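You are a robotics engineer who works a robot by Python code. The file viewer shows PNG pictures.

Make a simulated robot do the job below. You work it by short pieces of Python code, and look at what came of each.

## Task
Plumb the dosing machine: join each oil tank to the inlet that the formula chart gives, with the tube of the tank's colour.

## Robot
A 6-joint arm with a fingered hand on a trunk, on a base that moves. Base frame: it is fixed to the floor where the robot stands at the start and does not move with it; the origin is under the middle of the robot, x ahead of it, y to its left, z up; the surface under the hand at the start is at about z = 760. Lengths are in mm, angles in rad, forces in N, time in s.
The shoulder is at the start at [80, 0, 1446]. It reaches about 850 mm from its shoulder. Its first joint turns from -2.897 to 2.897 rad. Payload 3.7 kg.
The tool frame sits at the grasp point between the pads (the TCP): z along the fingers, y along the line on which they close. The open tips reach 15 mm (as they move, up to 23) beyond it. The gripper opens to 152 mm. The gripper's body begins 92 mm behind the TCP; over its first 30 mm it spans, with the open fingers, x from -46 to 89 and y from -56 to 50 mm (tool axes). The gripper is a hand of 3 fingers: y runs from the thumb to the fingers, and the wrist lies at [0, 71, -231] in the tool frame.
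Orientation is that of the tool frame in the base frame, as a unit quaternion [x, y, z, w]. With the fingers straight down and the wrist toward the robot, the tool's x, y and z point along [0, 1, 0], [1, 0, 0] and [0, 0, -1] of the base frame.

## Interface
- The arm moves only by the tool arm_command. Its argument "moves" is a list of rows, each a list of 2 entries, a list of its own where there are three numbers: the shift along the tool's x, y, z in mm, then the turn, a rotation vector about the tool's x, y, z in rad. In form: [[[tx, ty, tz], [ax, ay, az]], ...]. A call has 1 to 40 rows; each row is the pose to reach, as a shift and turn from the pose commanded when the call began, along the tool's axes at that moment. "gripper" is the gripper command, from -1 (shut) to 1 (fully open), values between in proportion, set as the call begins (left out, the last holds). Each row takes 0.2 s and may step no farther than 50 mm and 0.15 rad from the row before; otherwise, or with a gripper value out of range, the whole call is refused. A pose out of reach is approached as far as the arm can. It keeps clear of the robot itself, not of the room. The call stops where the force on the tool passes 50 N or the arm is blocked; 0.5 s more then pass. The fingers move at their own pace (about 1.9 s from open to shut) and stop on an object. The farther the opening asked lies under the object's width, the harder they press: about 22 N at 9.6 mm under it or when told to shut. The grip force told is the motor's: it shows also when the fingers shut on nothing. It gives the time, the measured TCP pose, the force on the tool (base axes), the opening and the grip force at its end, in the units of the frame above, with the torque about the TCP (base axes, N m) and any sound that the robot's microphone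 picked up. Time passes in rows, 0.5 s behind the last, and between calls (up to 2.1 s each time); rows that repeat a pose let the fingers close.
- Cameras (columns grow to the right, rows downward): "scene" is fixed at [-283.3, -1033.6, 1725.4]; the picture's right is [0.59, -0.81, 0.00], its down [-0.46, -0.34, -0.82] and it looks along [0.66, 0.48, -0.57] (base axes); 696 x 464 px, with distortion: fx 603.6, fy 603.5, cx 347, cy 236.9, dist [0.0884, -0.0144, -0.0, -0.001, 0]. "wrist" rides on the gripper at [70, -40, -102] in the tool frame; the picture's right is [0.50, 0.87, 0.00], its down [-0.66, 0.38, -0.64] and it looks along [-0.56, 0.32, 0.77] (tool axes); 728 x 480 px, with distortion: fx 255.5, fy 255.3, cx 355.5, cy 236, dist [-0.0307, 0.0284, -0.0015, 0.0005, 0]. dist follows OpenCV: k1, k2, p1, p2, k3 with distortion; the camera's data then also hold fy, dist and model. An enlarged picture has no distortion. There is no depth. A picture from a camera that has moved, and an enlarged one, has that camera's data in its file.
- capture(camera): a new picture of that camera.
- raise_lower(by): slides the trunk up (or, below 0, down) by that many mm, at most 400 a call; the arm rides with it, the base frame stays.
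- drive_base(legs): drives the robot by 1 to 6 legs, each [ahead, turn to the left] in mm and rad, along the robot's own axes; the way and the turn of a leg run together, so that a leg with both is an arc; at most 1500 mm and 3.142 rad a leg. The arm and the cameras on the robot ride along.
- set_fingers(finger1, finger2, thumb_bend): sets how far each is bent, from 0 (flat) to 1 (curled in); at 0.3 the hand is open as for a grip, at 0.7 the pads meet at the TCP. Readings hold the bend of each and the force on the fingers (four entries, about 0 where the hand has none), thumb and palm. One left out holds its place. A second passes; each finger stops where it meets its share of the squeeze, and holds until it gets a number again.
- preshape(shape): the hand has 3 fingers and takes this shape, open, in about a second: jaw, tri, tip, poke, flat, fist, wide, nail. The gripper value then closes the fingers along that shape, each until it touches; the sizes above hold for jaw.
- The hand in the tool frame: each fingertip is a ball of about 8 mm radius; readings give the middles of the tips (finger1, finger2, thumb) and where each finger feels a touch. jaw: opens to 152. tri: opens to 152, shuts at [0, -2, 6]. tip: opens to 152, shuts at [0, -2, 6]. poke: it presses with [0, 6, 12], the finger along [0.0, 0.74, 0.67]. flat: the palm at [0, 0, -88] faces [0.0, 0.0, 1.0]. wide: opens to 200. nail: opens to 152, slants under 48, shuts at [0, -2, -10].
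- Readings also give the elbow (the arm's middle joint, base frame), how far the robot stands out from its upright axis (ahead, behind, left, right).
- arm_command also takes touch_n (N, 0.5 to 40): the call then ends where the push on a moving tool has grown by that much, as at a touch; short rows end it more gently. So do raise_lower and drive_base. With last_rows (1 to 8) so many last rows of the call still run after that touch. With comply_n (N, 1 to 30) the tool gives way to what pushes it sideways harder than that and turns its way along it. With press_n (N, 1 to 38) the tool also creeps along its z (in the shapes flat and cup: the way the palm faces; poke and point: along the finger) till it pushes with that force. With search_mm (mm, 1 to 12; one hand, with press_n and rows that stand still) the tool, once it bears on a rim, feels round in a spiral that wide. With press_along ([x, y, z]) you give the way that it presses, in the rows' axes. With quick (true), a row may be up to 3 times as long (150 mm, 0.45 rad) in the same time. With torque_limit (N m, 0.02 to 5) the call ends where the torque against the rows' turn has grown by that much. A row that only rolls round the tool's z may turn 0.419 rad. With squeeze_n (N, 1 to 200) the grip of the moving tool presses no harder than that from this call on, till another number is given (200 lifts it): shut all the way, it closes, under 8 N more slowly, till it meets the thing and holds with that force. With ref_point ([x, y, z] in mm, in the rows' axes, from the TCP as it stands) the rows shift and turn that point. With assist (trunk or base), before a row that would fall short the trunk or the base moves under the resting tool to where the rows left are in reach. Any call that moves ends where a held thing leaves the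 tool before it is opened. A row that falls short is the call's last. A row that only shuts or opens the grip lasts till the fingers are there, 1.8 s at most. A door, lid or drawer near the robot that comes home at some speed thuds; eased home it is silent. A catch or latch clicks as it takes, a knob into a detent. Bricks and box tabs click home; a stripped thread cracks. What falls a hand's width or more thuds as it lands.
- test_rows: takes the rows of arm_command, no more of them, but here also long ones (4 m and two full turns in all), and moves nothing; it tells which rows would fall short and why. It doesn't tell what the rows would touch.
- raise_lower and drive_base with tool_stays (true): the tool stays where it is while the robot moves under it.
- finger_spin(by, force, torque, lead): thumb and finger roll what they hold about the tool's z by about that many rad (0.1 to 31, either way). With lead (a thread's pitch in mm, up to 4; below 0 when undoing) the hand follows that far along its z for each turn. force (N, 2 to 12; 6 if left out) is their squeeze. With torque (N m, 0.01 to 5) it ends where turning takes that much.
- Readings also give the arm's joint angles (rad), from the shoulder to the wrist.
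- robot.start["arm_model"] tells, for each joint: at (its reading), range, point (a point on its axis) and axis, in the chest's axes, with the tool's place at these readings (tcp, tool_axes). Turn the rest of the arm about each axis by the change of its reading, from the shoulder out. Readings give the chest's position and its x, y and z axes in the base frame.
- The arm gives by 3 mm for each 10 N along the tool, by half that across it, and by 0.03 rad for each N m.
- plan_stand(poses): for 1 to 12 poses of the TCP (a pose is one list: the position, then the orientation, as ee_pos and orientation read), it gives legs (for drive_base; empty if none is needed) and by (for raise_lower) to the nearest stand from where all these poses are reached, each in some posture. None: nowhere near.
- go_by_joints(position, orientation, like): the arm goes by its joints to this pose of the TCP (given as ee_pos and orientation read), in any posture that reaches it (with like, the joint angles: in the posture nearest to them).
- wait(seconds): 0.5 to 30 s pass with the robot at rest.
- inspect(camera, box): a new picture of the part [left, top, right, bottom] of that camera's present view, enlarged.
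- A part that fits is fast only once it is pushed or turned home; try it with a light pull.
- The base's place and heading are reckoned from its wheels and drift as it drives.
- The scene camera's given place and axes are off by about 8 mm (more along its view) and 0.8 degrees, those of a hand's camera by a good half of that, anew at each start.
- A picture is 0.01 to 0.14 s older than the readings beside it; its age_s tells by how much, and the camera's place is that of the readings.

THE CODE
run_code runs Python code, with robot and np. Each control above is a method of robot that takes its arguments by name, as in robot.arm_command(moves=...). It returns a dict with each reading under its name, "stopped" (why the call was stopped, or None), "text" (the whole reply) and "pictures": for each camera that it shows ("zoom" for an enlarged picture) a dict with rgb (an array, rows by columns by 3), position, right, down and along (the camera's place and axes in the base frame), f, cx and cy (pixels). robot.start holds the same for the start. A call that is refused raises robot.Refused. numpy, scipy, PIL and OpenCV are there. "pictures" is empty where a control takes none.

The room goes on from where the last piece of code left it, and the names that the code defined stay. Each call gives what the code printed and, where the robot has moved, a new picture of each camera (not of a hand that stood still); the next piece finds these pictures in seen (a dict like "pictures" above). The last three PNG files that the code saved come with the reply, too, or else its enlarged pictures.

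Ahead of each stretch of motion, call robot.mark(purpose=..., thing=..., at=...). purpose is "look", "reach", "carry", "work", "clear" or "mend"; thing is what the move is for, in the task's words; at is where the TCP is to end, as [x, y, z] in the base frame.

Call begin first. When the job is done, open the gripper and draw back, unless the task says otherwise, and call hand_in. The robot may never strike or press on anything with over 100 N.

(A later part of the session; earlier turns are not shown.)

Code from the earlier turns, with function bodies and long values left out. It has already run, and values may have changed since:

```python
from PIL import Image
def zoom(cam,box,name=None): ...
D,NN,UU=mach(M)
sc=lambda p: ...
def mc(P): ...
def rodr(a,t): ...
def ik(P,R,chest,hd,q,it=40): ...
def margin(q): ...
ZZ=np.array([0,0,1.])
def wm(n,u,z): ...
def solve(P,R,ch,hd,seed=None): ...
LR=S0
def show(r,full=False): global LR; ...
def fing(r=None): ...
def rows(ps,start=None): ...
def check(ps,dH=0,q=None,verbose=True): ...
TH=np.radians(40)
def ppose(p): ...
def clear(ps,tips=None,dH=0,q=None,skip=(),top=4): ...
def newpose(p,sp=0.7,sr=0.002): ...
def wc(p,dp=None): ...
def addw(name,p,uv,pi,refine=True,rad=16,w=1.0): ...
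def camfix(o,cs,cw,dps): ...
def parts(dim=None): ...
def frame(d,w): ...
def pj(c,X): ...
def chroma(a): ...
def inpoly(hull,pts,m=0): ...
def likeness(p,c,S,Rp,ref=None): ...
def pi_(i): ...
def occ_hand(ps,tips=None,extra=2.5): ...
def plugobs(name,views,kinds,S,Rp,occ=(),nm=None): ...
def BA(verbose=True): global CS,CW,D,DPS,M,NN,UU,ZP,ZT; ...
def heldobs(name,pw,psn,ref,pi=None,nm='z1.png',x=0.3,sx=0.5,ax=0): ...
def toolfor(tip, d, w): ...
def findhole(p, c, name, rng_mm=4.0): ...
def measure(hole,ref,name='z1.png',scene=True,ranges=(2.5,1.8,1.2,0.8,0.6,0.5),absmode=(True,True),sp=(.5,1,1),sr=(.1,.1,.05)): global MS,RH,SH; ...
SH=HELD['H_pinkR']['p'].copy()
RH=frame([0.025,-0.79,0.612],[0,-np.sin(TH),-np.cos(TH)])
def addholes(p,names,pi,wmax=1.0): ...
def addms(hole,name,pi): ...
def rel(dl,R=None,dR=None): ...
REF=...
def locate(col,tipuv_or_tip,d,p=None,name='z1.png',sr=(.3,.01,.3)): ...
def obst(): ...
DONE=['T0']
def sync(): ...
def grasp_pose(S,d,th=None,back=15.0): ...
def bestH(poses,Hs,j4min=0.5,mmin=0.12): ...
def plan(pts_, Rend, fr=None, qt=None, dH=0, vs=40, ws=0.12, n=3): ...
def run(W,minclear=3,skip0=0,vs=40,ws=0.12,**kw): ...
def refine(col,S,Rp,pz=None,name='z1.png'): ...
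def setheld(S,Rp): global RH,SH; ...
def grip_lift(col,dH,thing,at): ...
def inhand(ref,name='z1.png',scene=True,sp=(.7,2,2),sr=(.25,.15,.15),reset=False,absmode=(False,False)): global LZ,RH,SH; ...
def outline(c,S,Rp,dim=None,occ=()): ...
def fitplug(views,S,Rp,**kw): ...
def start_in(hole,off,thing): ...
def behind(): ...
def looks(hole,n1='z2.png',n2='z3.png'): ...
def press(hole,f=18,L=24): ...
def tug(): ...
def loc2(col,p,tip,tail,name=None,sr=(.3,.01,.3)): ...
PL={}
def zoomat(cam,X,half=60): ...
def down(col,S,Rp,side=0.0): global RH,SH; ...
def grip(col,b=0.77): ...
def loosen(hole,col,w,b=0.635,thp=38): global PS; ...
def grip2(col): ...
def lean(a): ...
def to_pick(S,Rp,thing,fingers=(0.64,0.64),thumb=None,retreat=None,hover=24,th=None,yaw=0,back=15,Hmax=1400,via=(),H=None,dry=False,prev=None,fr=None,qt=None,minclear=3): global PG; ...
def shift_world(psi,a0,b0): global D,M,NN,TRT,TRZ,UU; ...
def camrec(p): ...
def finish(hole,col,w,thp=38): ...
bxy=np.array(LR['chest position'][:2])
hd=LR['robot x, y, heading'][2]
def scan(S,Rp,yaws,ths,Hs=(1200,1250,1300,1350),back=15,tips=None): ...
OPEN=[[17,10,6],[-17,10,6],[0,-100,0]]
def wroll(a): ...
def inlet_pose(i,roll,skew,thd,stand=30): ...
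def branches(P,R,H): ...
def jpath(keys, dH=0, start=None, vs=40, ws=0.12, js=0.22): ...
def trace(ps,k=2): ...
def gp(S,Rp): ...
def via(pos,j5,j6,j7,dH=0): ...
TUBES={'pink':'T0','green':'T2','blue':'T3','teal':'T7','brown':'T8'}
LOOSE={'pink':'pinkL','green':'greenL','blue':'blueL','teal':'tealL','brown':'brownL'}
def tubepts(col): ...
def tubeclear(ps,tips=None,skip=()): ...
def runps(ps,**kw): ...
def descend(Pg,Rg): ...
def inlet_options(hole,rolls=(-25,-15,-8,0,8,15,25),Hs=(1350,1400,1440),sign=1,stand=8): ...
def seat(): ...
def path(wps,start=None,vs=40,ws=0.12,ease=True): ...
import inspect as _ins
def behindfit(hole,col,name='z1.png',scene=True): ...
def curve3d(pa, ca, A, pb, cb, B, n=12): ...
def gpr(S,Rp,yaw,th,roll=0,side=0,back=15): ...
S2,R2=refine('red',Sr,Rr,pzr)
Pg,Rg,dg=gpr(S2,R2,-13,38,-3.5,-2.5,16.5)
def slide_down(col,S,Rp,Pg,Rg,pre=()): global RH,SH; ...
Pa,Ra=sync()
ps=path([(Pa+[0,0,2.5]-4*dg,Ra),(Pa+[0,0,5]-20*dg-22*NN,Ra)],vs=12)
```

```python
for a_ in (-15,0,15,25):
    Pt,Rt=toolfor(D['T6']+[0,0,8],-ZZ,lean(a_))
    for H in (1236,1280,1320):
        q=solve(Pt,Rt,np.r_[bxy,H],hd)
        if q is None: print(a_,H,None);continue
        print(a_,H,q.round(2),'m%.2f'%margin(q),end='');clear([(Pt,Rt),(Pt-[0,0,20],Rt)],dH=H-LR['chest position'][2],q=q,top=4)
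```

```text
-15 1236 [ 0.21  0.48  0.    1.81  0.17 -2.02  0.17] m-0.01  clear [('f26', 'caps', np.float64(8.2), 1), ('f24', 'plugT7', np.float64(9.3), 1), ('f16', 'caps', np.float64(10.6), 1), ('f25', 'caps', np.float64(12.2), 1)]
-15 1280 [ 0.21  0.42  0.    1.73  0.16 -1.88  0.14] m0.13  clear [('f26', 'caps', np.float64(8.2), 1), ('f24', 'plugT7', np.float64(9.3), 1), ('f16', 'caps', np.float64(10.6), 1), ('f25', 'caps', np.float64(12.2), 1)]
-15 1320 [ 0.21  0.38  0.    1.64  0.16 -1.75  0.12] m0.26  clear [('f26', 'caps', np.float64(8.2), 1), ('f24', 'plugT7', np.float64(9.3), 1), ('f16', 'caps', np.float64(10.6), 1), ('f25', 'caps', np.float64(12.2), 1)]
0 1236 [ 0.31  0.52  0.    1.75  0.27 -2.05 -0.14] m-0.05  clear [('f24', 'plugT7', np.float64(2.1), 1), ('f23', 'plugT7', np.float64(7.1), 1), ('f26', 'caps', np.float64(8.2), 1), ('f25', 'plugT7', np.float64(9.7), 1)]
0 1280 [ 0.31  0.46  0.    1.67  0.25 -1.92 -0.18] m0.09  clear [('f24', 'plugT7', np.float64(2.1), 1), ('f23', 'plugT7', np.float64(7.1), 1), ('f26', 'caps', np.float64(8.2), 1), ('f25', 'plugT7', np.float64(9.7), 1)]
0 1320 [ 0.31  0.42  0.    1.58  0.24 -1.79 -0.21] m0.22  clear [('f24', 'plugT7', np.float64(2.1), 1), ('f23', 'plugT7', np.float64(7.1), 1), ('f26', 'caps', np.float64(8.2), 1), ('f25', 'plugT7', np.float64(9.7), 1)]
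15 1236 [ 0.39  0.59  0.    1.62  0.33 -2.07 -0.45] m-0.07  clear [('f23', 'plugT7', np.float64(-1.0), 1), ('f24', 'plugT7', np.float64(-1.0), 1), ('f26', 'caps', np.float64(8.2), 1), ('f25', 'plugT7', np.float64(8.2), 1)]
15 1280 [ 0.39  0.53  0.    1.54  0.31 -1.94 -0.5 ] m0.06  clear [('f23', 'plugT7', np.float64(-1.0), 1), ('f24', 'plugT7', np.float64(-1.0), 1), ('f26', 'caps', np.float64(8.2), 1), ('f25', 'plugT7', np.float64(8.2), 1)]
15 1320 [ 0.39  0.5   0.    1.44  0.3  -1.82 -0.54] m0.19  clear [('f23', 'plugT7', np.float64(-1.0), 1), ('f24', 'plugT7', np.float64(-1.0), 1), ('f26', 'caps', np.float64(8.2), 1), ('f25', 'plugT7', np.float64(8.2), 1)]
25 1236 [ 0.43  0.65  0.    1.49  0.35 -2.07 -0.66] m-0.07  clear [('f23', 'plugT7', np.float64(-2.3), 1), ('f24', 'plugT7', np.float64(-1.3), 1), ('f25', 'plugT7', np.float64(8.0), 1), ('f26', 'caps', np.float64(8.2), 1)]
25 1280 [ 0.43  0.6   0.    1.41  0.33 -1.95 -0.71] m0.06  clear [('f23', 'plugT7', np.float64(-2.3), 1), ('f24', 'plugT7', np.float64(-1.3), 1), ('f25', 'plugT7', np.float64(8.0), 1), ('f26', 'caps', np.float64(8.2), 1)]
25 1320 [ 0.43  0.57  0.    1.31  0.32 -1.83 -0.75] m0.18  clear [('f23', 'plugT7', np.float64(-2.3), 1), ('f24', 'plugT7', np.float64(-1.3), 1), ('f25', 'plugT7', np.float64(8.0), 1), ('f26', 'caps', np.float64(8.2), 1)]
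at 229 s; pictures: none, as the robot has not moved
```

```python
WT=lean(-20)
Pt,Rt=toolfor(D['T6']+[0,0,8],-ZZ,WT)
robot.mark(purpose='carry',thing='red tube plug to the pepper tank',at=Pt.tolist())
show(robot.raise_lower(by=84));fing()
inhand(REF['red'],name='z3.png',scene=False);seat()
Pt,Rt=toolfor(D['T6']+[0,0,8],-ZZ,WT)
P,R=sync()
WP=[wm(-92,62,915),Pt+28*WT+[0,0,16],Pt]
W=plan(WP,Rt,[0.45,0.95,1]);ps=path(W);ok,q=check(ps);clear(ps);trace(ps)
```

```text
t 230.1 stop None pos [633.6, -399.1, 869.6] F [-0.5, -0.4, 0.6] T [0.02, 0.0, -0.04] H 1319.4 q [0.497, 0.552, 0.0, 1.005, 1.349, -1.791, 1.443]
  > touch: [[3.7, 7.4, 8.0], [-8.5, 8.3, 10.1], -]
  bend [0.7, 0.65, 0.25] ff [7.7, 7.6, 0.0, 0.0, 0.0, 0.0] tips [[7.9, 4.9, 5.9], [-13.5, 8.4, 8.2], [0.0, -106.4, -5.0]] w 97.3 gf 7.3
inhand mid [-2.45  8.15 14.3 ] tip [ -6.84 -13.78  29.42] pitch 34.6 yaw -9.4 {'n': [48], 'rms': 0.049, 'shift': [-0.0, 0.0], 'rot': [-1.6, -0.6, -0.6]}
pinch 17.8 behind the shoulder, 6.8 off the axis
rows 19 ok True margin -0.01 maxstep 0.12 min|j6| 1.73 elbow z 1007 end [ 0.17  0.37  0.    1.65  0.11 -1.73  0.23]
  clear [('f25', 'plugT7', np.float64(17.8), 18), ('f24', 'plugT7', np.float64(18.7), 18), ('f26', 'plugT7', np.float64(23.7), 18), ('f26', 'caps', np.float64(28.4), 18)]
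[[-97, 39, 115], [-96, 46, 130], [-95, 52, 143], [-93, 59, 152], [-91, 64, 157], [-85, 68, 160], [-75, 70, 163], [-59, 74, 165], [-32, 83, 159], [-15, 89, 149], [-15, 89, 149]]
at 230 s; pictures: scene, wrist, z3.png
```

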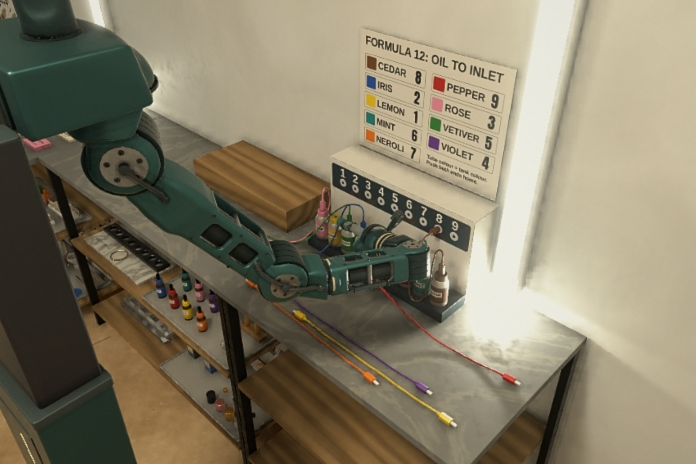

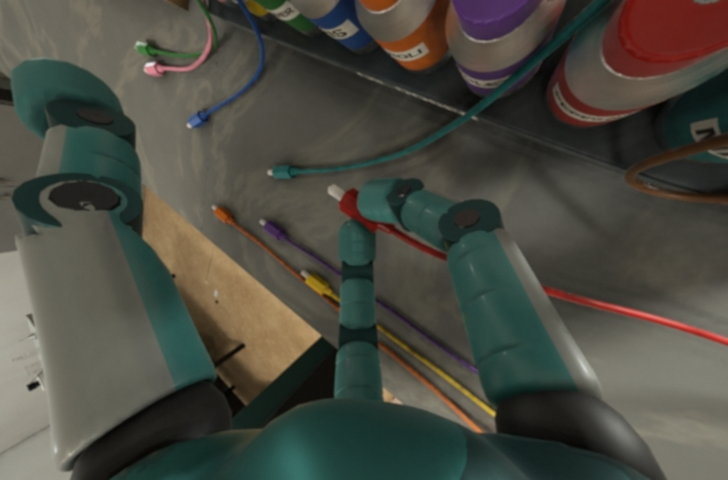

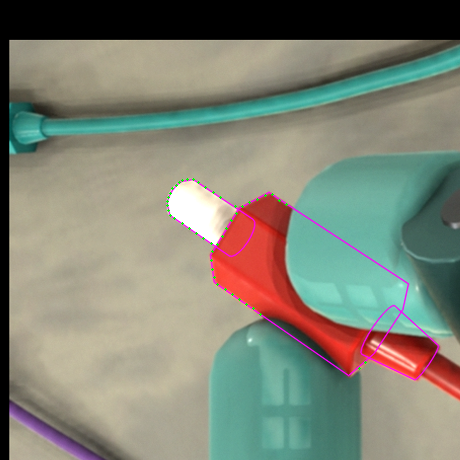

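```python
best=None
for wp1 in [wm(-72,66,903),wm(-65,66,900),wm(-60,68,905)]:
    WP=[wp1,Pt+20*WT+[0,0,12],Pt]
    W=plan(WP,Rt,[0.6,0.95,1]);ps=path(W);ok,q=check(ps);c=clear(ps)
    qq=np.array(LR['joint angles']);mm=9
    for p_,r_ in ps: qq,_=ik(p_,r_,np.array(LR['chest position']),hd,qq);mm=min(mm,margin(qq))
    if c>8 and mm>0.03: best=W;break
assert best is not None
run(best);fing()
off=measure('T6',REF['red'])
```

```text
rows 18 ok True margin 0.06 maxstep 0.11 min|j6| 1.73 elbow z 1010 end [ 0.17  0.37  0.    1.65  0.11 -1.73  0.23]
  clear [('f25', 'plugT7', np.float64(17.8), 17), ('f24', 'plugT7', np.float64(18.7), 17), ('f26', 'plugT7', np.float64(23.7), 17), ('f26', 'caps', np.float64(28.4), 17)]
rows 18 ok True margin 0.06 maxstep 0.11 min|j6| 1.73 elbow z 1010 end [ 0.17  0.37  0.    1.65  0.11 -1.73  0.23]
  clear [('f25', 'plugT7', np.float64(17.8), 17), ('f24', 'plugT7', np.float64(18.7), 17), ('f26', 'plugT7', np.float64(23.7), 17)]
t 234.2 stop None pos [707.1, -463.9, 909.5] F [0.4, -0.5, -0.3] T [0.02, -0.02, -0.01] H 1319.4 q [0.168, 0.372, 0.0, 1.648, 0.11, -1.723, 0.236]
  > touch: [[3.0, 6.5, 8.4], [-8.0, 8.5, 10.4], -]
  bend [0.7, 0.65, 0.25] ff [7.6, 7.3, 0.1, 0.0, 0.0, 0.0] tips [[7.9, 4.9, 5.9], [-13.5, 8.4, 8.2], [0.0, -106.4, -5.0]] w 97.2 gf 8.1
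inhand tip [ -6.64 -13.4   30.22] pitch 35.8 yaw -8.9 {'n': [44, 29], 'rms': 0.06, 'shift': [-0.0, 0.0, 2.27, 0.31], 'rot': [-1.6, 1.2, -0.3]} hole w 0.78 r 3.44 s 0.53 r 3.34
  hole-tip (n,u,z) wrist+pose [-1.98  0.07 -8.39]
  hole-tip (n,u,z) two views  [-0.41  1.53 -9.16] skew [0.1, 0.1] [0.2, 0.2]
  plug dir (n,u,z) [ 0.02 -0.   -1.  ] pose [ 708.03 -464.06  910.05] [707.1, -463.9, 909.5]
at 235 s; pictures: scene, wrist, z1.png
```

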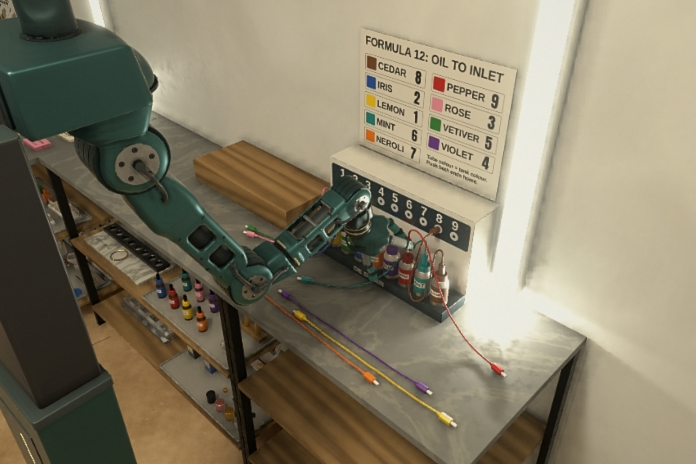

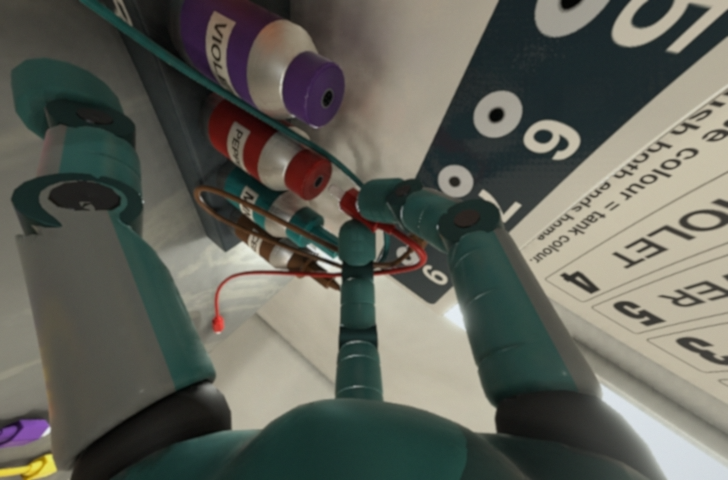

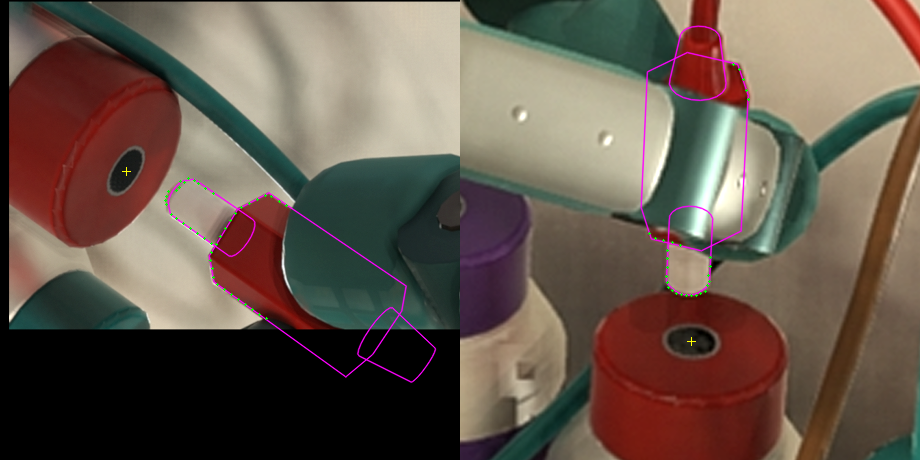

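```python
start_in('T6',off,'red tube plug into the pepper tank');
```

```text
t 237.2 stop stopped in row 10: the force on the tool changed by as much as was asked; the commanded pose now lies on the row's line, as far along as the tool got pos [705.1, -464.6, 894.8] F [-0.3, 0.1, 0.1] T [-0.02, 0.0, -0.03] H 1319.4 q [0.171, 0.354, 0.0, 1.618, 0.11, -1.672, 0.229]
  > touch: [[3.7, 7.6, 11.1], [-8.4, 8.2, 10.3], -]
  bend [0.7, 0.66, 0.25] ff [8.9, 7.8, 0.1, 0.0, 0.0, 0.1] tips [[7.9, 4.9, 5.9], [-13.6, 8.4, 8.4], [0.0, -106.4, -5.0]] w 97.2 gf 8.1
moved 4.0727622785525455 deep by the arm
at 238 s; pictures: scene, wrist, z1.png, z2.png
```

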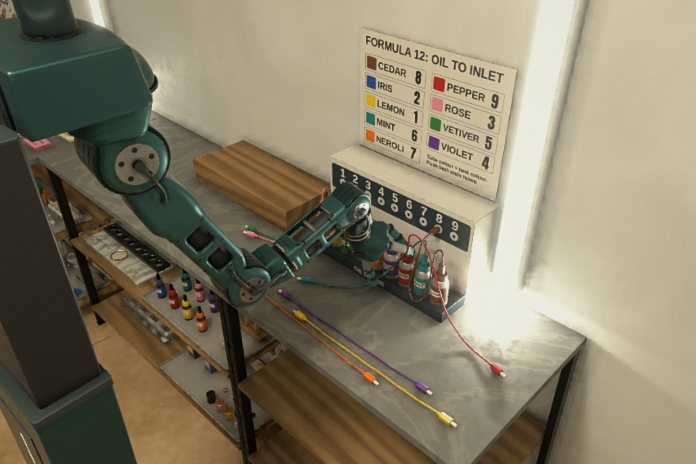

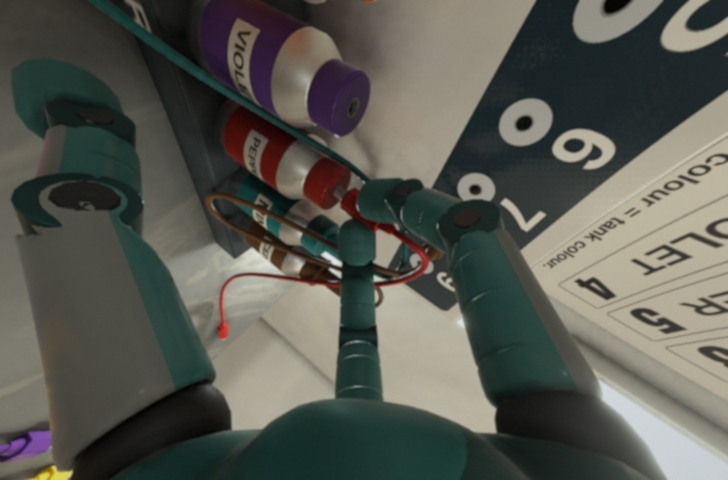

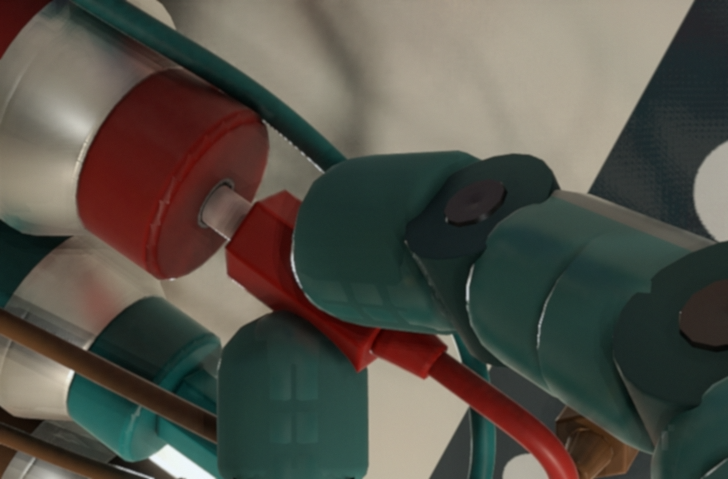

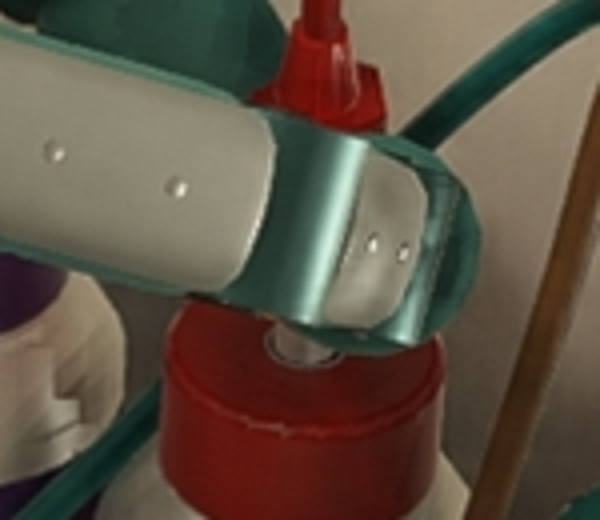

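```python
if loosen('T6','red',WT,thp=38):
    ps=path([(PS['Pn'],PS['Rn'])],start=(PS['P'],PS['R']),vs=12,ws=0.08,ease=False);ok,q=check(ps);clear(ps+[(PS['Pn']-[0,0,12],PS['Rn'])])
    assert ok
    behind()
looks('T6');
```

```text
t 241.1 stop None pos [705.5, -464.6, 894.8] F [0.1, 0.0, 0.7] T [-0.02, 0.01, 0.01] H 1319.4 q [0.171, 0.356, 0.0, 1.618, 0.11, -1.672, 0.229]
shoulder-hole [1.51 2.66 7.96] moved in hand [-0.13  1.04  0.74] dir [ 0.04  0.01 -1.  ] {'n': [57], 'rms': 0.07, 'shift': [-0.0, -0.0], 'rot': [-3.1, 0.9, 0.5]}
rows 3 ok True margin 0.19 maxstep 0.05 min|j6| 1.73 elbow z 1017 end [ 0.12  0.46  0.    1.56 -0.05 -1.82  0.23]
  clear [('f25', 'plugT7', np.float64(5.9), 3), ('f24', 'plugT7', np.float64(8.9), 3), ('f26', 'plugT7', np.float64(10.9), 3), ('f23', 'plugT7', np.float64(23.5), 3)]
t 243.8 stop None pos [714.4, -471.6, 910.6] F [0.2, -0.2, -0.5] T [-0.02, -0.01, -0.01] H 1319.4 q [0.113, 0.463, 0.0, 1.55, -0.045, -1.817, 0.232]
t 244.8 stop None pos [714.3, -471.8, 910.7] F [0.9, -0.7, 0.1] T [-0.01, -0.02, -0.01] H 1319.4 q [0.113, 0.463, 0.0, 1.552, -0.045, -1.815, 0.232]
  > touch: [[5.7, -1.1, 9.2], [-6.4, -1.2, 8.5], -]
  bend [0.72, 0.72, 0.25] ff [3.7, 1.9, 0.0, 0.1, 0.0, 0.1] tips [[6.9, 4.1, 0.6], [-7.0, 4.0, 0.4], [0.0, -106.4, -5.0]] w 96.3 gf 2.3
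at 245 s; pictures: scene, wrist, z1.png, z2.png, z3.png
```

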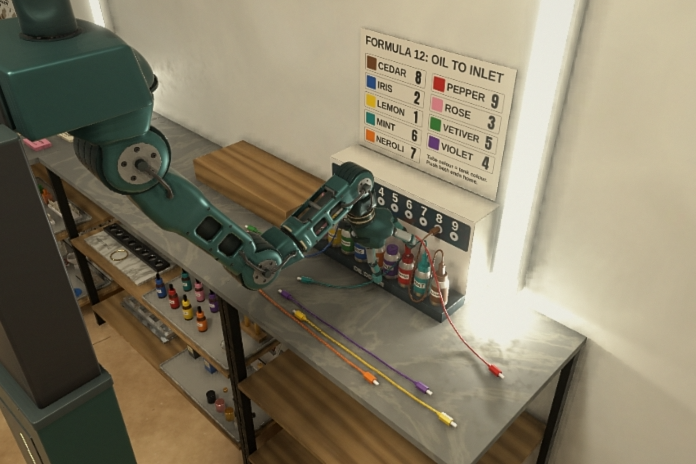

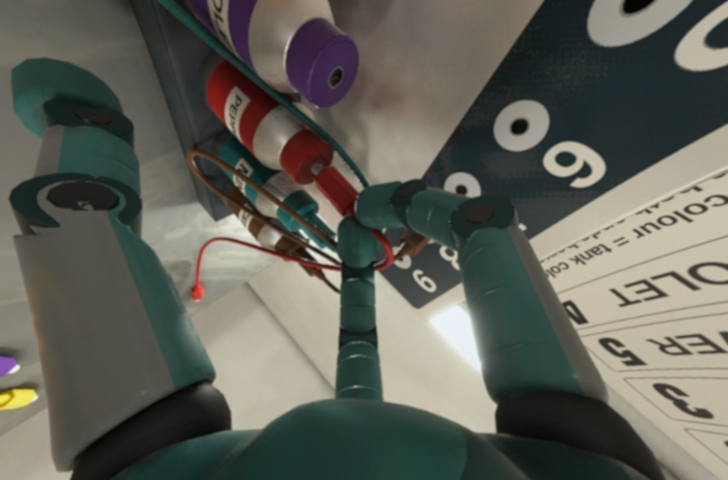

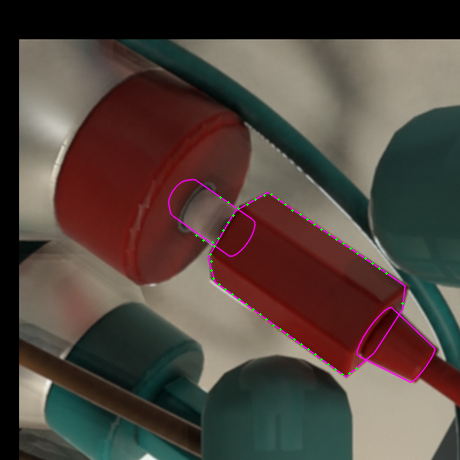

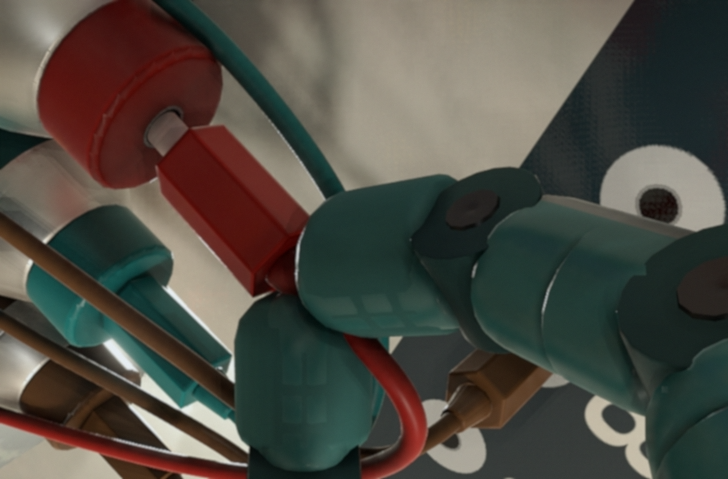

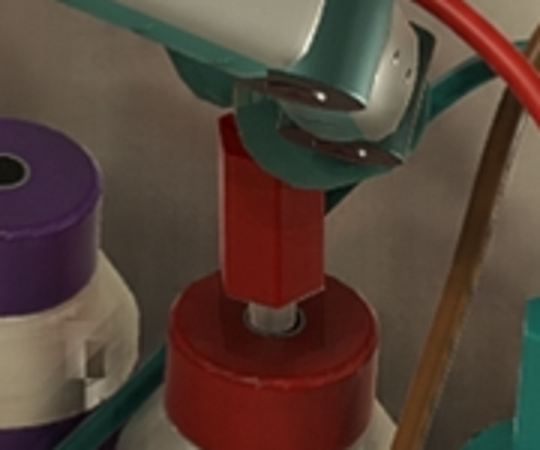

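```python
if press('T6'):
    fing();tug();DONE.append('T6');TUBES['red']='T6'
looks('T6');print(DONE)
```

```text
t 247.5 stop stopped in row 10: the force on the tool changed by as much as was asked; the commanded pose now lies on the row's line, as far along as the tool got pos [717.5, -474.0, 901.5] F [0.6, -0.7, 3.6] T [0.03, -0.05, -0.02] H 1318.9 q [0.11, 0.447, 0.0, 1.522, -0.056, -1.744, 0.237]
  > touch: [[5.8, 0.2, 8.4], [-3.5, 0.3, 8.6], -]
  > heard: snap
went 9.8
  bend [0.72, 0.72, 0.19] ff [3.2, 1.2, 0.0, 0.0, 0.0, 0.1] tips [[6.9, 4.0, -0.2], [-6.2, 3.5, 0.3], [0.4, -105.8, -3.5]] w 94.8 gf 2.7
t 248.6 stop stopped in row 3: the held thing left the tool; the commanded pose is now the measured one pos [716.6, -473.9, 905.2] F [-0.1, -0.7, -3.6] T [-0.02, 0.02, -0.03] H 1318.5 q [0.11, 0.452, 0.0, 1.531, -0.056, -1.765, 0.236]
['T0', 'T2', 'T3', 'T7', 'T8', 'I7', 'T6']
at 249 s; pictures: scene, wrist, z2.png, z3.png
```

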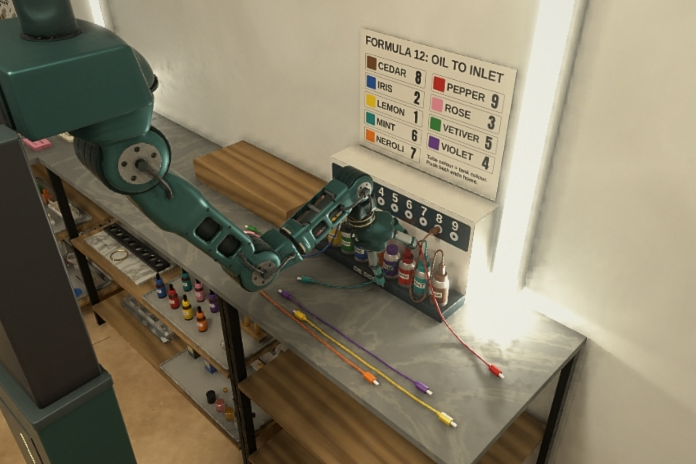

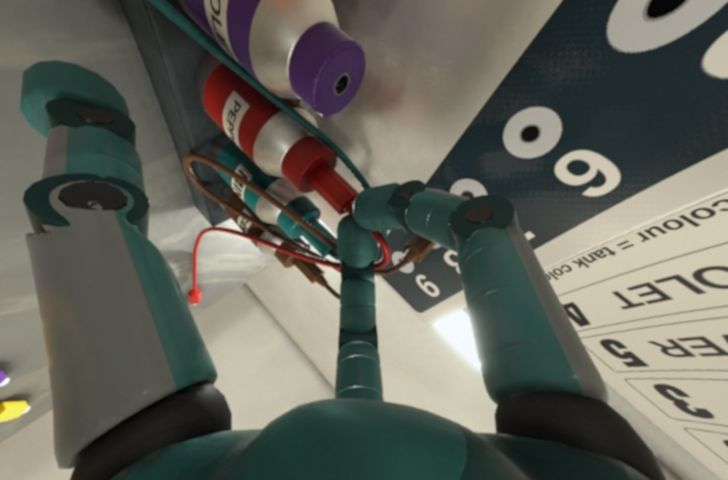

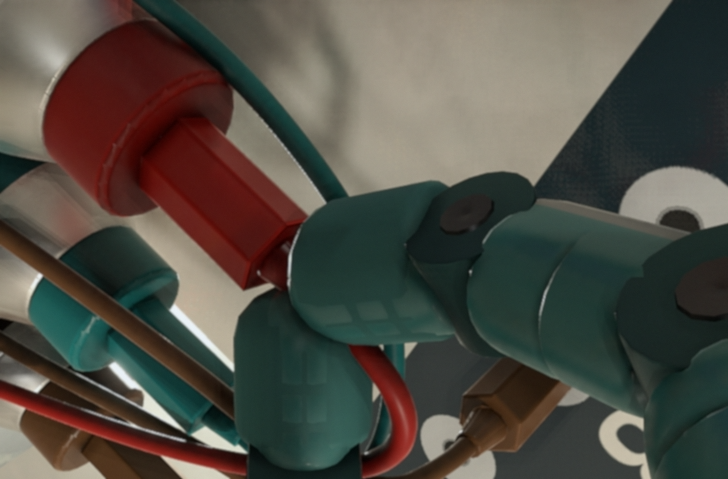

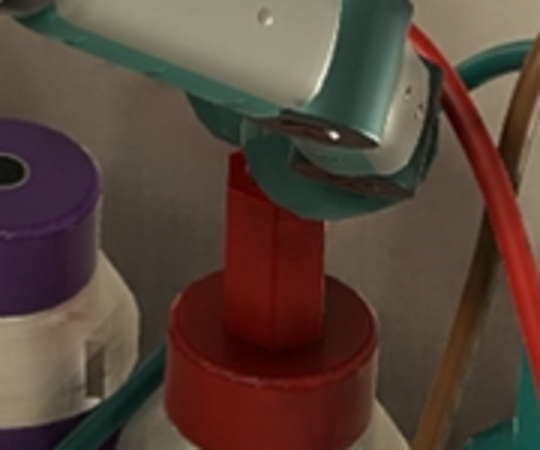

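```python
pz0=zoom('scene',[440,330,556,408],'z2.png')
Sr,Rr,pzr=loc2('red',seen['scene'],(504,375),(490,365),name='z1.png');PL['redR']=(Sr,Rr,pzr);LOOSE['red']='redR'
scan(Sr,Rr,(0,8),(36,42),Hs=(1100,1150,1200,1250,1300),tips=OPEN)
SH0,RH0=SH.copy(),RH.copy()
RH=frame([0,-np.cos(TH),np.sin(TH)],[0,-np.sin(TH),-np.cos(TH)]);SH=np.array([0.2,9.6,10.6])+15*RH[:,0]
print('R type');inlet_options('I8',rolls=(-30,-15,0,15,30),Hs=(1350,1400,1440),sign=-1)
```

```text
red S [ 601.59 -770.39  766.51] m [-73.56 407.82 766.51] dir n,u -0.106 0.994 {'n': [59], 'rms': 0.08, 'shift': [0.0, -0.0], 'rot': [37.9, -0.1, -0.9]}
0 36 ['1100 m0.64 j4 0.8', '1150 m0.56 j4 0.6', '--', '--', '--']  clear [('wrist', 'plugT8', np.float64(-6.6), 0), ('wrist', 'caps', np.float64(9.4), 0)]
0 42 ['1100 m0.65 j4 0.8', '1150 m0.45 j4 0.5', '--', '--', '--']  clear [('wrist', 'plugT8', np.float64(-12.8), 0), ('wrist', 'caps', np.float64(-7.3), 0)]
8 36 ['1100 m0.75 j4 1.1', '1150 m0.81 j4 0.9', '1200 m0.58 j4 0.6', '--', '--']  clear [('wrist', 'plugT8', np.float64(18.4), 0), ('wrist', 'caps', np.float64(27.7), 0)]
8 42 ['1100 m0.77 j4 1.1', '1150 m0.81 j4 0.9', '1200 m0.49 j4 0.5', '--', '--']  clear [('wrist', 'plugT8', np.float64(16.0), 0), ('wrist', 'caps', np.float64(16.8), 0)]
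R type
1350 -30 m0.12 [ 0.26  0.32  0.    1.48 -2.74  0.41 -0.93] thumb over top 4 n 103
1350 -15 m0.32 [ 0.34  0.35  0.    1.48 -2.55  0.52 -0.85] thumb over top 12 n 103
1350 0 m0.37 [ 0.43  0.4   0.    1.43 -2.36  0.59 -0.77] thumb over top 15 n 103
1350 15 m0.31 [ 0.51  0.45  0.    1.33 -2.16  0.65 -0.71] thumb over top 12 n 103
1350 30 m0.27 [ 0.57  0.51  0.    1.17 -1.94  0.69 -0.68] thumb over top 4 n 103
1400 -30 m0.42 [ 0.26  0.32  0.    1.29 -2.44  0.25 -1.24] thumb over top 4 n 103
1400 -15 m0.58 [ 0.34  0.35  0.    1.3  -2.29  0.37 -1.14] thumb over top 12 n 103
1400 0 m0.48 [ 0.43  0.39  0.    1.25 -2.11  0.48 -1.06] thumb over top 15 n 103
1400 15 m0.40 [ 0.51  0.45  0.    1.13 -1.91  0.56 -1.01] thumb over top 12 n 103
1400 30 m0.32 [ 0.57  0.53  0.    0.93 -1.68  0.64 -1.02] thumb over top 4 n 103
1440 -30 m0.80 [ 0.26  0.34  0.    1.1  -1.71  0.16 -1.99] thumb over top 4 n 103
1440 -15 m0.67 [ 0.34  0.37  0.    1.12 -1.86  0.29 -1.58] thumb over top 12 n 103
1440 0 m0.54 [ 0.43  0.41  0.    1.06 -1.78  0.42 -1.42] thumb over top 15 n 103
1440 15 m0.43 [ 0.51  0.49  0.    0.91 -1.61  0.53 -1.35] thumb over top 12 n 103
1440 30 m0.31 [ 0.57  0.61  0.    0.62 -1.38  0.65 -1.4 ] thumb over top 4 n 103
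at 249 s; pictures: z2.png, z1.png
```

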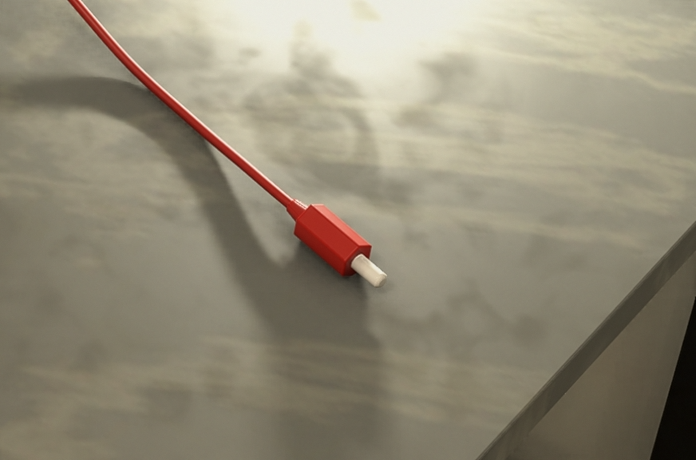

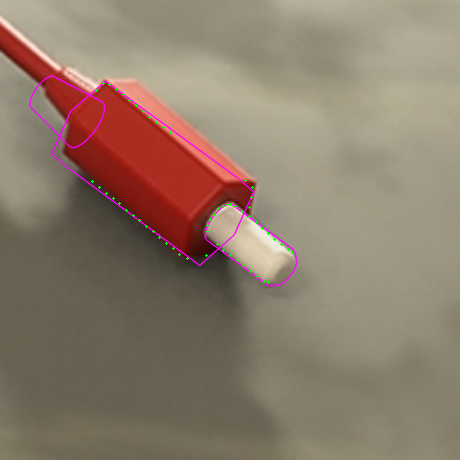

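```python
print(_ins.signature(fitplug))
pw_=zoomat('wrist',Sr,61)
res=[]
for roll in (0,15,30,45):
    R0=rodr(Rr[:,0],np.radians(roll))@frame(Rr[:,0]*[1,1,0],ZZ)
    S_,R_,inf=fitplug([(pzr,sc(pzr))],Sr,R0,sp=(5,5,.3),sr=(.3,.03,.3),ref=REF['red'],name='z%d.png'%(1+roll//15) if roll<45 else None,ranges=(4,3,2.5,1.5,1,.7,.6),absmode=[True])
    print(roll,mc(S_),R_[:,0]@NN,R_[:,0]@UU,R_[2,0],pi_(inf));res.append((S_,R_))
```

```text
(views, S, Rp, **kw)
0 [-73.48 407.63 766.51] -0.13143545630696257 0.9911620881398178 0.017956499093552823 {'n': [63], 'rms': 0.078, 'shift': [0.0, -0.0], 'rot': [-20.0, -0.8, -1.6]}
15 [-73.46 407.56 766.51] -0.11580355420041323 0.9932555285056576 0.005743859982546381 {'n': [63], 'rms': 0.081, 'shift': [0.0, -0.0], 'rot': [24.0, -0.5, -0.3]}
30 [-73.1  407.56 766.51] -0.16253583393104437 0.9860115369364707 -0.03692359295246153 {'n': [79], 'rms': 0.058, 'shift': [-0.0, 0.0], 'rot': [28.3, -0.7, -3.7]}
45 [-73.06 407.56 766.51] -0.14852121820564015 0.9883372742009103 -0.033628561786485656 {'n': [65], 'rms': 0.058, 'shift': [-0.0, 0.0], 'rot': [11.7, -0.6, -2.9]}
at 249 s; pictures: z1.png, z2.png, z3.png
```

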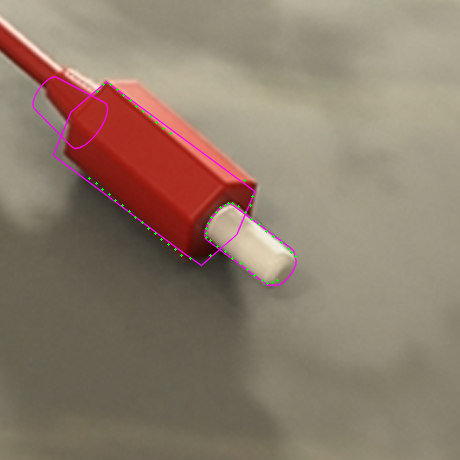

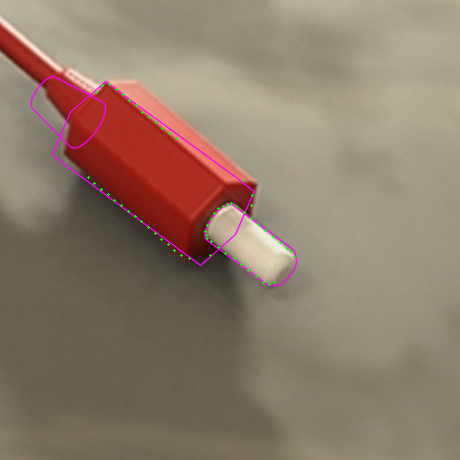

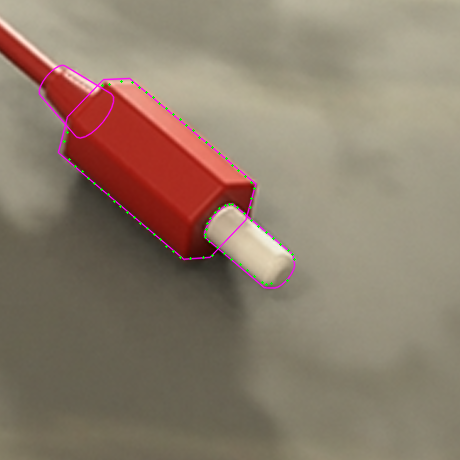

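```python
d0=-0.19*NN+0.98*UU
Sr,Rr,inf=fitplug([(pzr,sc(pzr))],res[2][0],frame(d0,ZZ),sp=(3,3,.05),sr=(.05,.01,.2),ref=REF['red'],name='z1.png',ranges=(2.5,1.5,1,.7,.6),absmode=[True]);print(mc(Sr),Rr[:,0]@NN,Rr[:,0]@UU,pi_(inf))
PL['redR']=(Sr,Rr,pzr)
scan(Sr,Rr,(8,11,14),(36,40),Hs=(1150,1180,1200,1220),tips=OPEN)
P,R=sync()
to_pick(Sr,Rr,'red tube free plug',retreat=42*WT+[0,0,14],th=np.radians(38),yaw=np.radians(12),H=1180,dry=True,via=[wm(-125,230,935)])
```

```text
[-73.05 407.51 766.51] -0.1968110028719395 0.9804413675380206 {'n': [82], 'rms': 0.055, 'shift': [-0.0, -0.0], 'rot': [0.5, -0.0, -0.4]}
8 36 ['1150 m0.66 j4 0.7', '1180 m0.42 j4 0.5', '--', '--']  clear [('wrist', 'plugT8', np.float64(0.1), 0), ('wrist', 'caps', np.float64(13.9), 0)]
8 40 ['1150 m0.63 j4 0.7', '1180 m0.29 j4 0.3', '--', '--']  clear [('wrist', 'plugT8', np.float64(-4.0), 0), ('wrist', 'caps', np.float64(3.7), 0)]
11 36 ['1150 m0.78 j4 0.8', '1180 m0.61 j4 0.6', '1200 m0.41 j4 0.4', '--']  clear [('wrist', 'plugT8', np.float64(9.5), 0), ('wrist', 'caps', np.float64(20.8), 0)]
11 40 ['1150 m0.75 j4 0.8', '1180 m0.56 j4 0.6', '1200 m0.24 j4 0.3', '--']  clear [('wrist', 'plugT8', np.float64(6.4), 0), ('wrist', 'caps', np.float64(11.9), 0)]
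14 36 ['1150 m0.82 j4 0.9', '1180 m0.73 j4 0.8', '1200 m0.59 j4 0.6', '1220 m0.36 j4 0.4']  clear [('wrist', 'plugT8', np.float64(19.0), 0), ('wrist', 'caps', np.float64(28.3), 0)]
14 40 ['1150 m0.83 j4 0.9', '1180 m0.70 j4 0.7', '1200 m0.54 j4 0.6', '--']  clear [('wrist', 'plugT8', np.float64(16.9), 0), ('wrist', 'caps', np.float64(20.8), 0)]
rows 22 ok True margin 0.10 maxstep 0.16 min|j6| 1.21 elbow z 991 end [ 0.38  0.8   0.    0.81 -1.33 -1.21 -1.7 ]
  clear [('f16', 'plugT6', np.float64(45.2), 0), ('f15', 'plugT6', np.float64(46.6), 0), ('f26', 'plugT6', np.float64(48.1), 0), ('f25', 'plugT6', np.float64(52.1), 0)]
H 1180 dH -138.5 at grasp
rows 1 ok True margin 0.64 maxstep 0.14 min|j6| 1.18 elbow z 972 end [ 0.38  0.82  0.    0.68 -1.37 -1.18 -1.58]
  clear [('wrist', 'plugT8', np.float64(11.0), 1), ('wrist', 'caps', np.float64(18.9), 1), ('wrist', 'plugT7', np.float64(24.3), 1), ('wrist', 'tanks', np.float64(28.8), 1), ('flange', 'caps', np.float64(44.5), 1)]
at 249 s; pictures: z1.png
```

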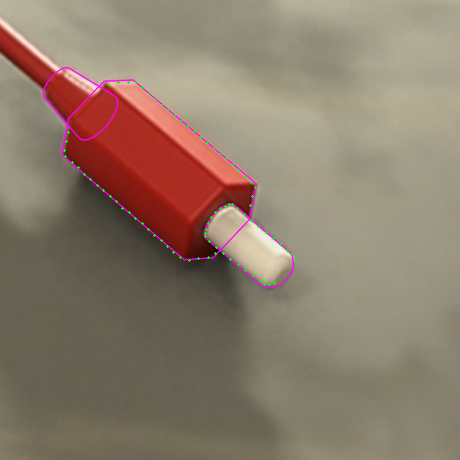

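```python
P,R=sync();Pg,Rg,dg=gpr(Sr,Rr,13,37,0,0,15);dH=1185-LR['chest position'][2]
ps=path(plan([P+42*WT+[0,0,14],wm(-125,230,935),Pg+[0,0,24-dH]],Rg,[0.1,0.55,1]));tubeclear(ps[3:],tips=OPEN)
tubeclear([(Pg+[0,0,z],Rg) for z in (100,60,24)],tips=OPEN)
to_pick(Sr,Rr,'red tube free plug',retreat=42*WT+[0,0,14],th=np.radians(37),yaw=np.radians(13),H=1185,via=[wm(-125,230,935)],prev='red tube plug in the pepper tank')
S2,R2=refine('red',Sr,Rr,pzr);zoom('wrist',[250,100,520,330],'z2.png');f=zoomat('scene',wm(-40,260,850),80);Image.fromarray(f['rgb']).save('z3.png')
```

```text
tubes [(32, 'teal', 'f16', 0), (51, 'red', 'f26', 0), (120, 'blue', 'f12', 0)]
  tubes [(26, 'red', 'f26', 2), (40, 'teal', 'wrist', 2), (207, 'blue', 'wrist', 2)]
rows 22 ok True margin 0.10 maxstep 0.16 min|j6| 1.19 elbow z 991 end [ 0.39  0.79  0.    0.83 -1.31 -1.19 -1.71]
  clear [('f16', 'plugT6', np.float64(45.3), 0), ('f15', 'plugT6', np.float64(46.8), 0), ('f26', 'plugT6', np.float64(48.2), 0), ('f25', 'plugT6', np.float64(52.1), 0)]
H 1185 dH -133.5 at grasp
rows 1 ok True margin 0.66 maxstep 0.13 min|j6| 1.16 elbow z 974 end [ 0.39  0.81  0.    0.7  -1.35 -1.16 -1.6 ]
  clear [('wrist', 'plugT8', np.float64(15.0), 1), ('wrist', 'caps', np.float64(23.6), 1), ('wrist', 'plugT7', np.float64(29.1), 1), ('wrist', 'tanks', np.float64(33.6), 1), ('flange', 'caps', np.float64(48.3), 1)]
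t 249.6 stop None pos [716.6, -473.4, 906.1] F [0.1, 1.0, -0.3] T [-0.04, 0.03, 0.0] H 1318.5 q [0.11, 0.45, 0.0, 1.536, -0.056, -1.766, 0.236]
rows 22 ok True margin 0.10 maxstep 0.16 min|j6| 1.19 elbow z 991 end [ 0.39  0.79  0.    0.82 -1.31 -1.19 -1.71]
  clear [('f16', 'plugT6', np.float64(36.8), 0), ('f15', 'plugT6', np.float64(41.9), 0), ('f26', 'plugT6', np.float64(42.7), 0)]
t 254.4 stop None pos [607.5, -758.1, 935.3] F [0.5, 0.1, -0.4] T [-0.04, 0.0, -0.03] H 1318.5 q [0.382, 0.796, 0.0, 0.803, -1.314, -1.196, -1.703]
t 256.4 stop None pos [608.3, -757.3, 802.2] F [-0.4, -1.2, 0.4] T [0.0, -0.03, -0.02] H 1184.0 q [0.382, 0.794, 0.0, 0.812, -1.311, -1.196, -1.707]
  bend [0.64, 0.64, 0.2] ff [0.0, 0.1, 0.0, 0.1, 0.1, 0.0] tips [[16.5, 9.6, 5.7], [-17.3, 10.3, 5.5], [0.0, -106.6, -5.2]] w 102.9 gf 0.0
refined by [-0.44  1.01 -0.03] {'n': [51], 'rms': 0.033, 'shift': [-0.0, 0.0], 'rot': [-0.7, 0.0, 0.1]}
at 256 s; pictures: scene, wrist, z1.png, z2.png, z3.png
```

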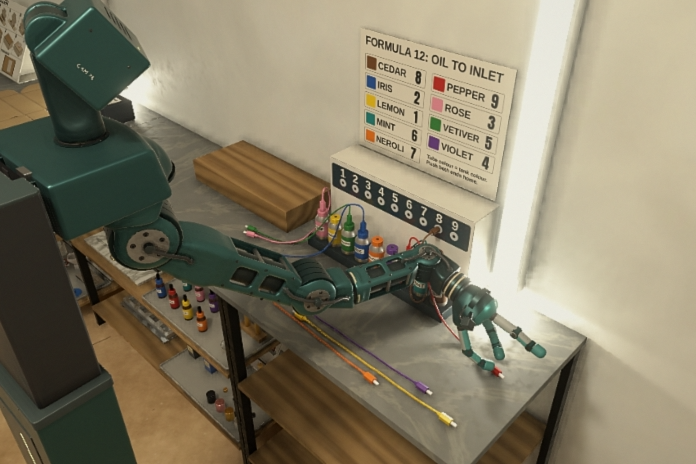

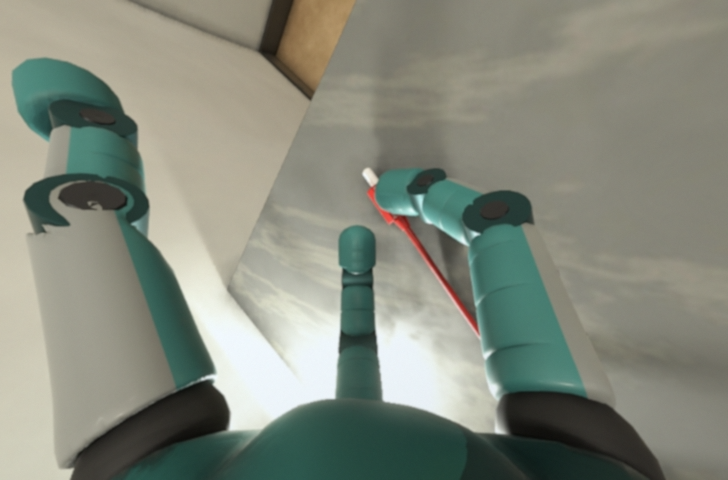

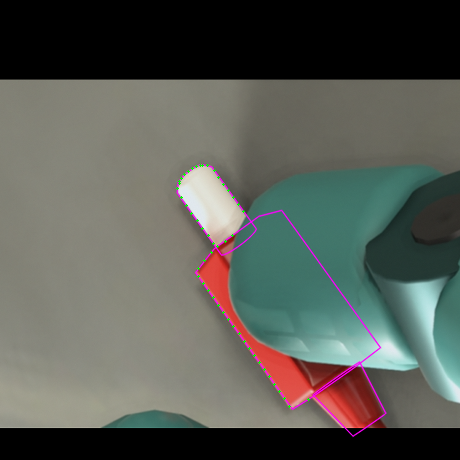

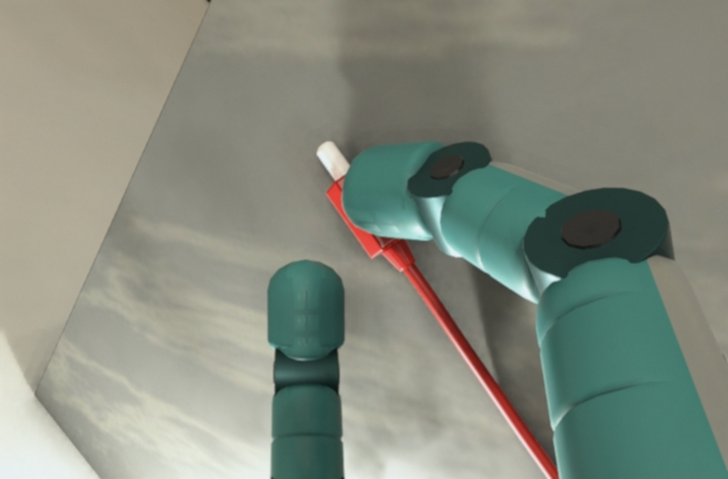

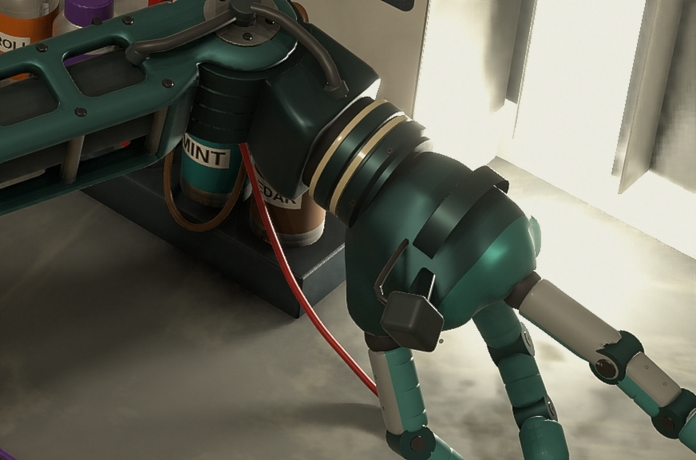

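```python
Pg,Rg,dg=gpr(S2,R2,12,37,0,0,15)
slide_down('red',S2,R2,Pg,Rg,pre=[Pg+[0,0,8]])
mid=SH-15*RH[:,0]
if abs(mid[0])<3.5 and LR['ee_pos'][2]-Pg[2]<2.5: grip2('red');seat()
```

```text
rows 8 ok True margin 0.60 maxstep 0.05 min|j6| 1.17 elbow z 973 end [ 0.39  0.83  0.    0.64 -1.37 -1.17 -1.55]
t 258.7 stop stopped in row 8: the force on the tool changed by as much as was asked; the commanded pose now lies on the row's line, as far along as the tool got pos [605.6, -757.4, 780.8] F [0.2, 0.1, 3.9] T [0.06, 0.02, 0.01] H 1184.0 q [0.384, 0.805, 0.0, 0.707, -1.351, -1.176, -1.593]
  > touch: [[14.2, 13.8, 15.6], [-13.8, 14.2, 16.2], -]
  z over plan 0.9 [1.9, 0.4, 0.0, 0.1, 0.0, 0.0]
between fingers: mid [-0.24 10.69 11.86] dir [ 0.21 -0.78  0.58] {'n': [64], 'rms': 0.068, 'shift': [0.0, -0.0], 'rot': [0.1, -0.2, 0.0]}
t 259.9 stop None pos [606.6, -756.9, 783.0] F [-0.7, 0.4, 4.2] T [0.02, -0.02, -0.01] H 1184.0 q [0.384, 0.805, 0.0, 0.709, -1.349, -1.178, -1.595]
  > touch: [[8.9, 10.8, 14.6], [-9.1, 11.1, 15.4], -]
  bend [0.65, 0.65, 0.2] ff [2.9, 2.4, 0.0, 0.0, 0.0, 0.0] tips [[13.4, 8.2, 7.8], [-14.3, 7.8, 8.4], [0.0, -106.6, -5.2]] w 101.3 gf 2.8
t 260.9 stop None pos [605.8, -755.7, 781.2] F [-0.2, 0.6, 1.7] T [-0.02, 0.0, 0.02] H 1184.0 q [0.384, 0.805, 0.0, 0.707, -1.349, -1.178, -1.593]
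  > touch: [[6.3, 8.0, 10.6], [-7.7, 8.3, 9.7], -]
  bend [0.66, 0.66, 0.2] ff [7.8, 7.6, 0.1, 0.0, 0.0, 0.1] tips [[12.1, 7.8, 7.9], [-12.2, 7.1, 8.7], [0.0, -106.6, -5.2]] w 99.9 gf 8.0
inhand mid [ 0.61  8.92 12.83] tip [  4.99 -12.66  28.45] pitch 35.9 yaw 9.3 {'n': [47, 51], 'rms': 0.062, 'shift': [0.0, -0.0, -1.05, -2.39], 'rot': [1.5, -0.8, 2.9]}
pinch 16.5 behind the shoulder, 4.5 off the axis
at 261 s; pictures: scene, wrist, z2.png, z3.png
```

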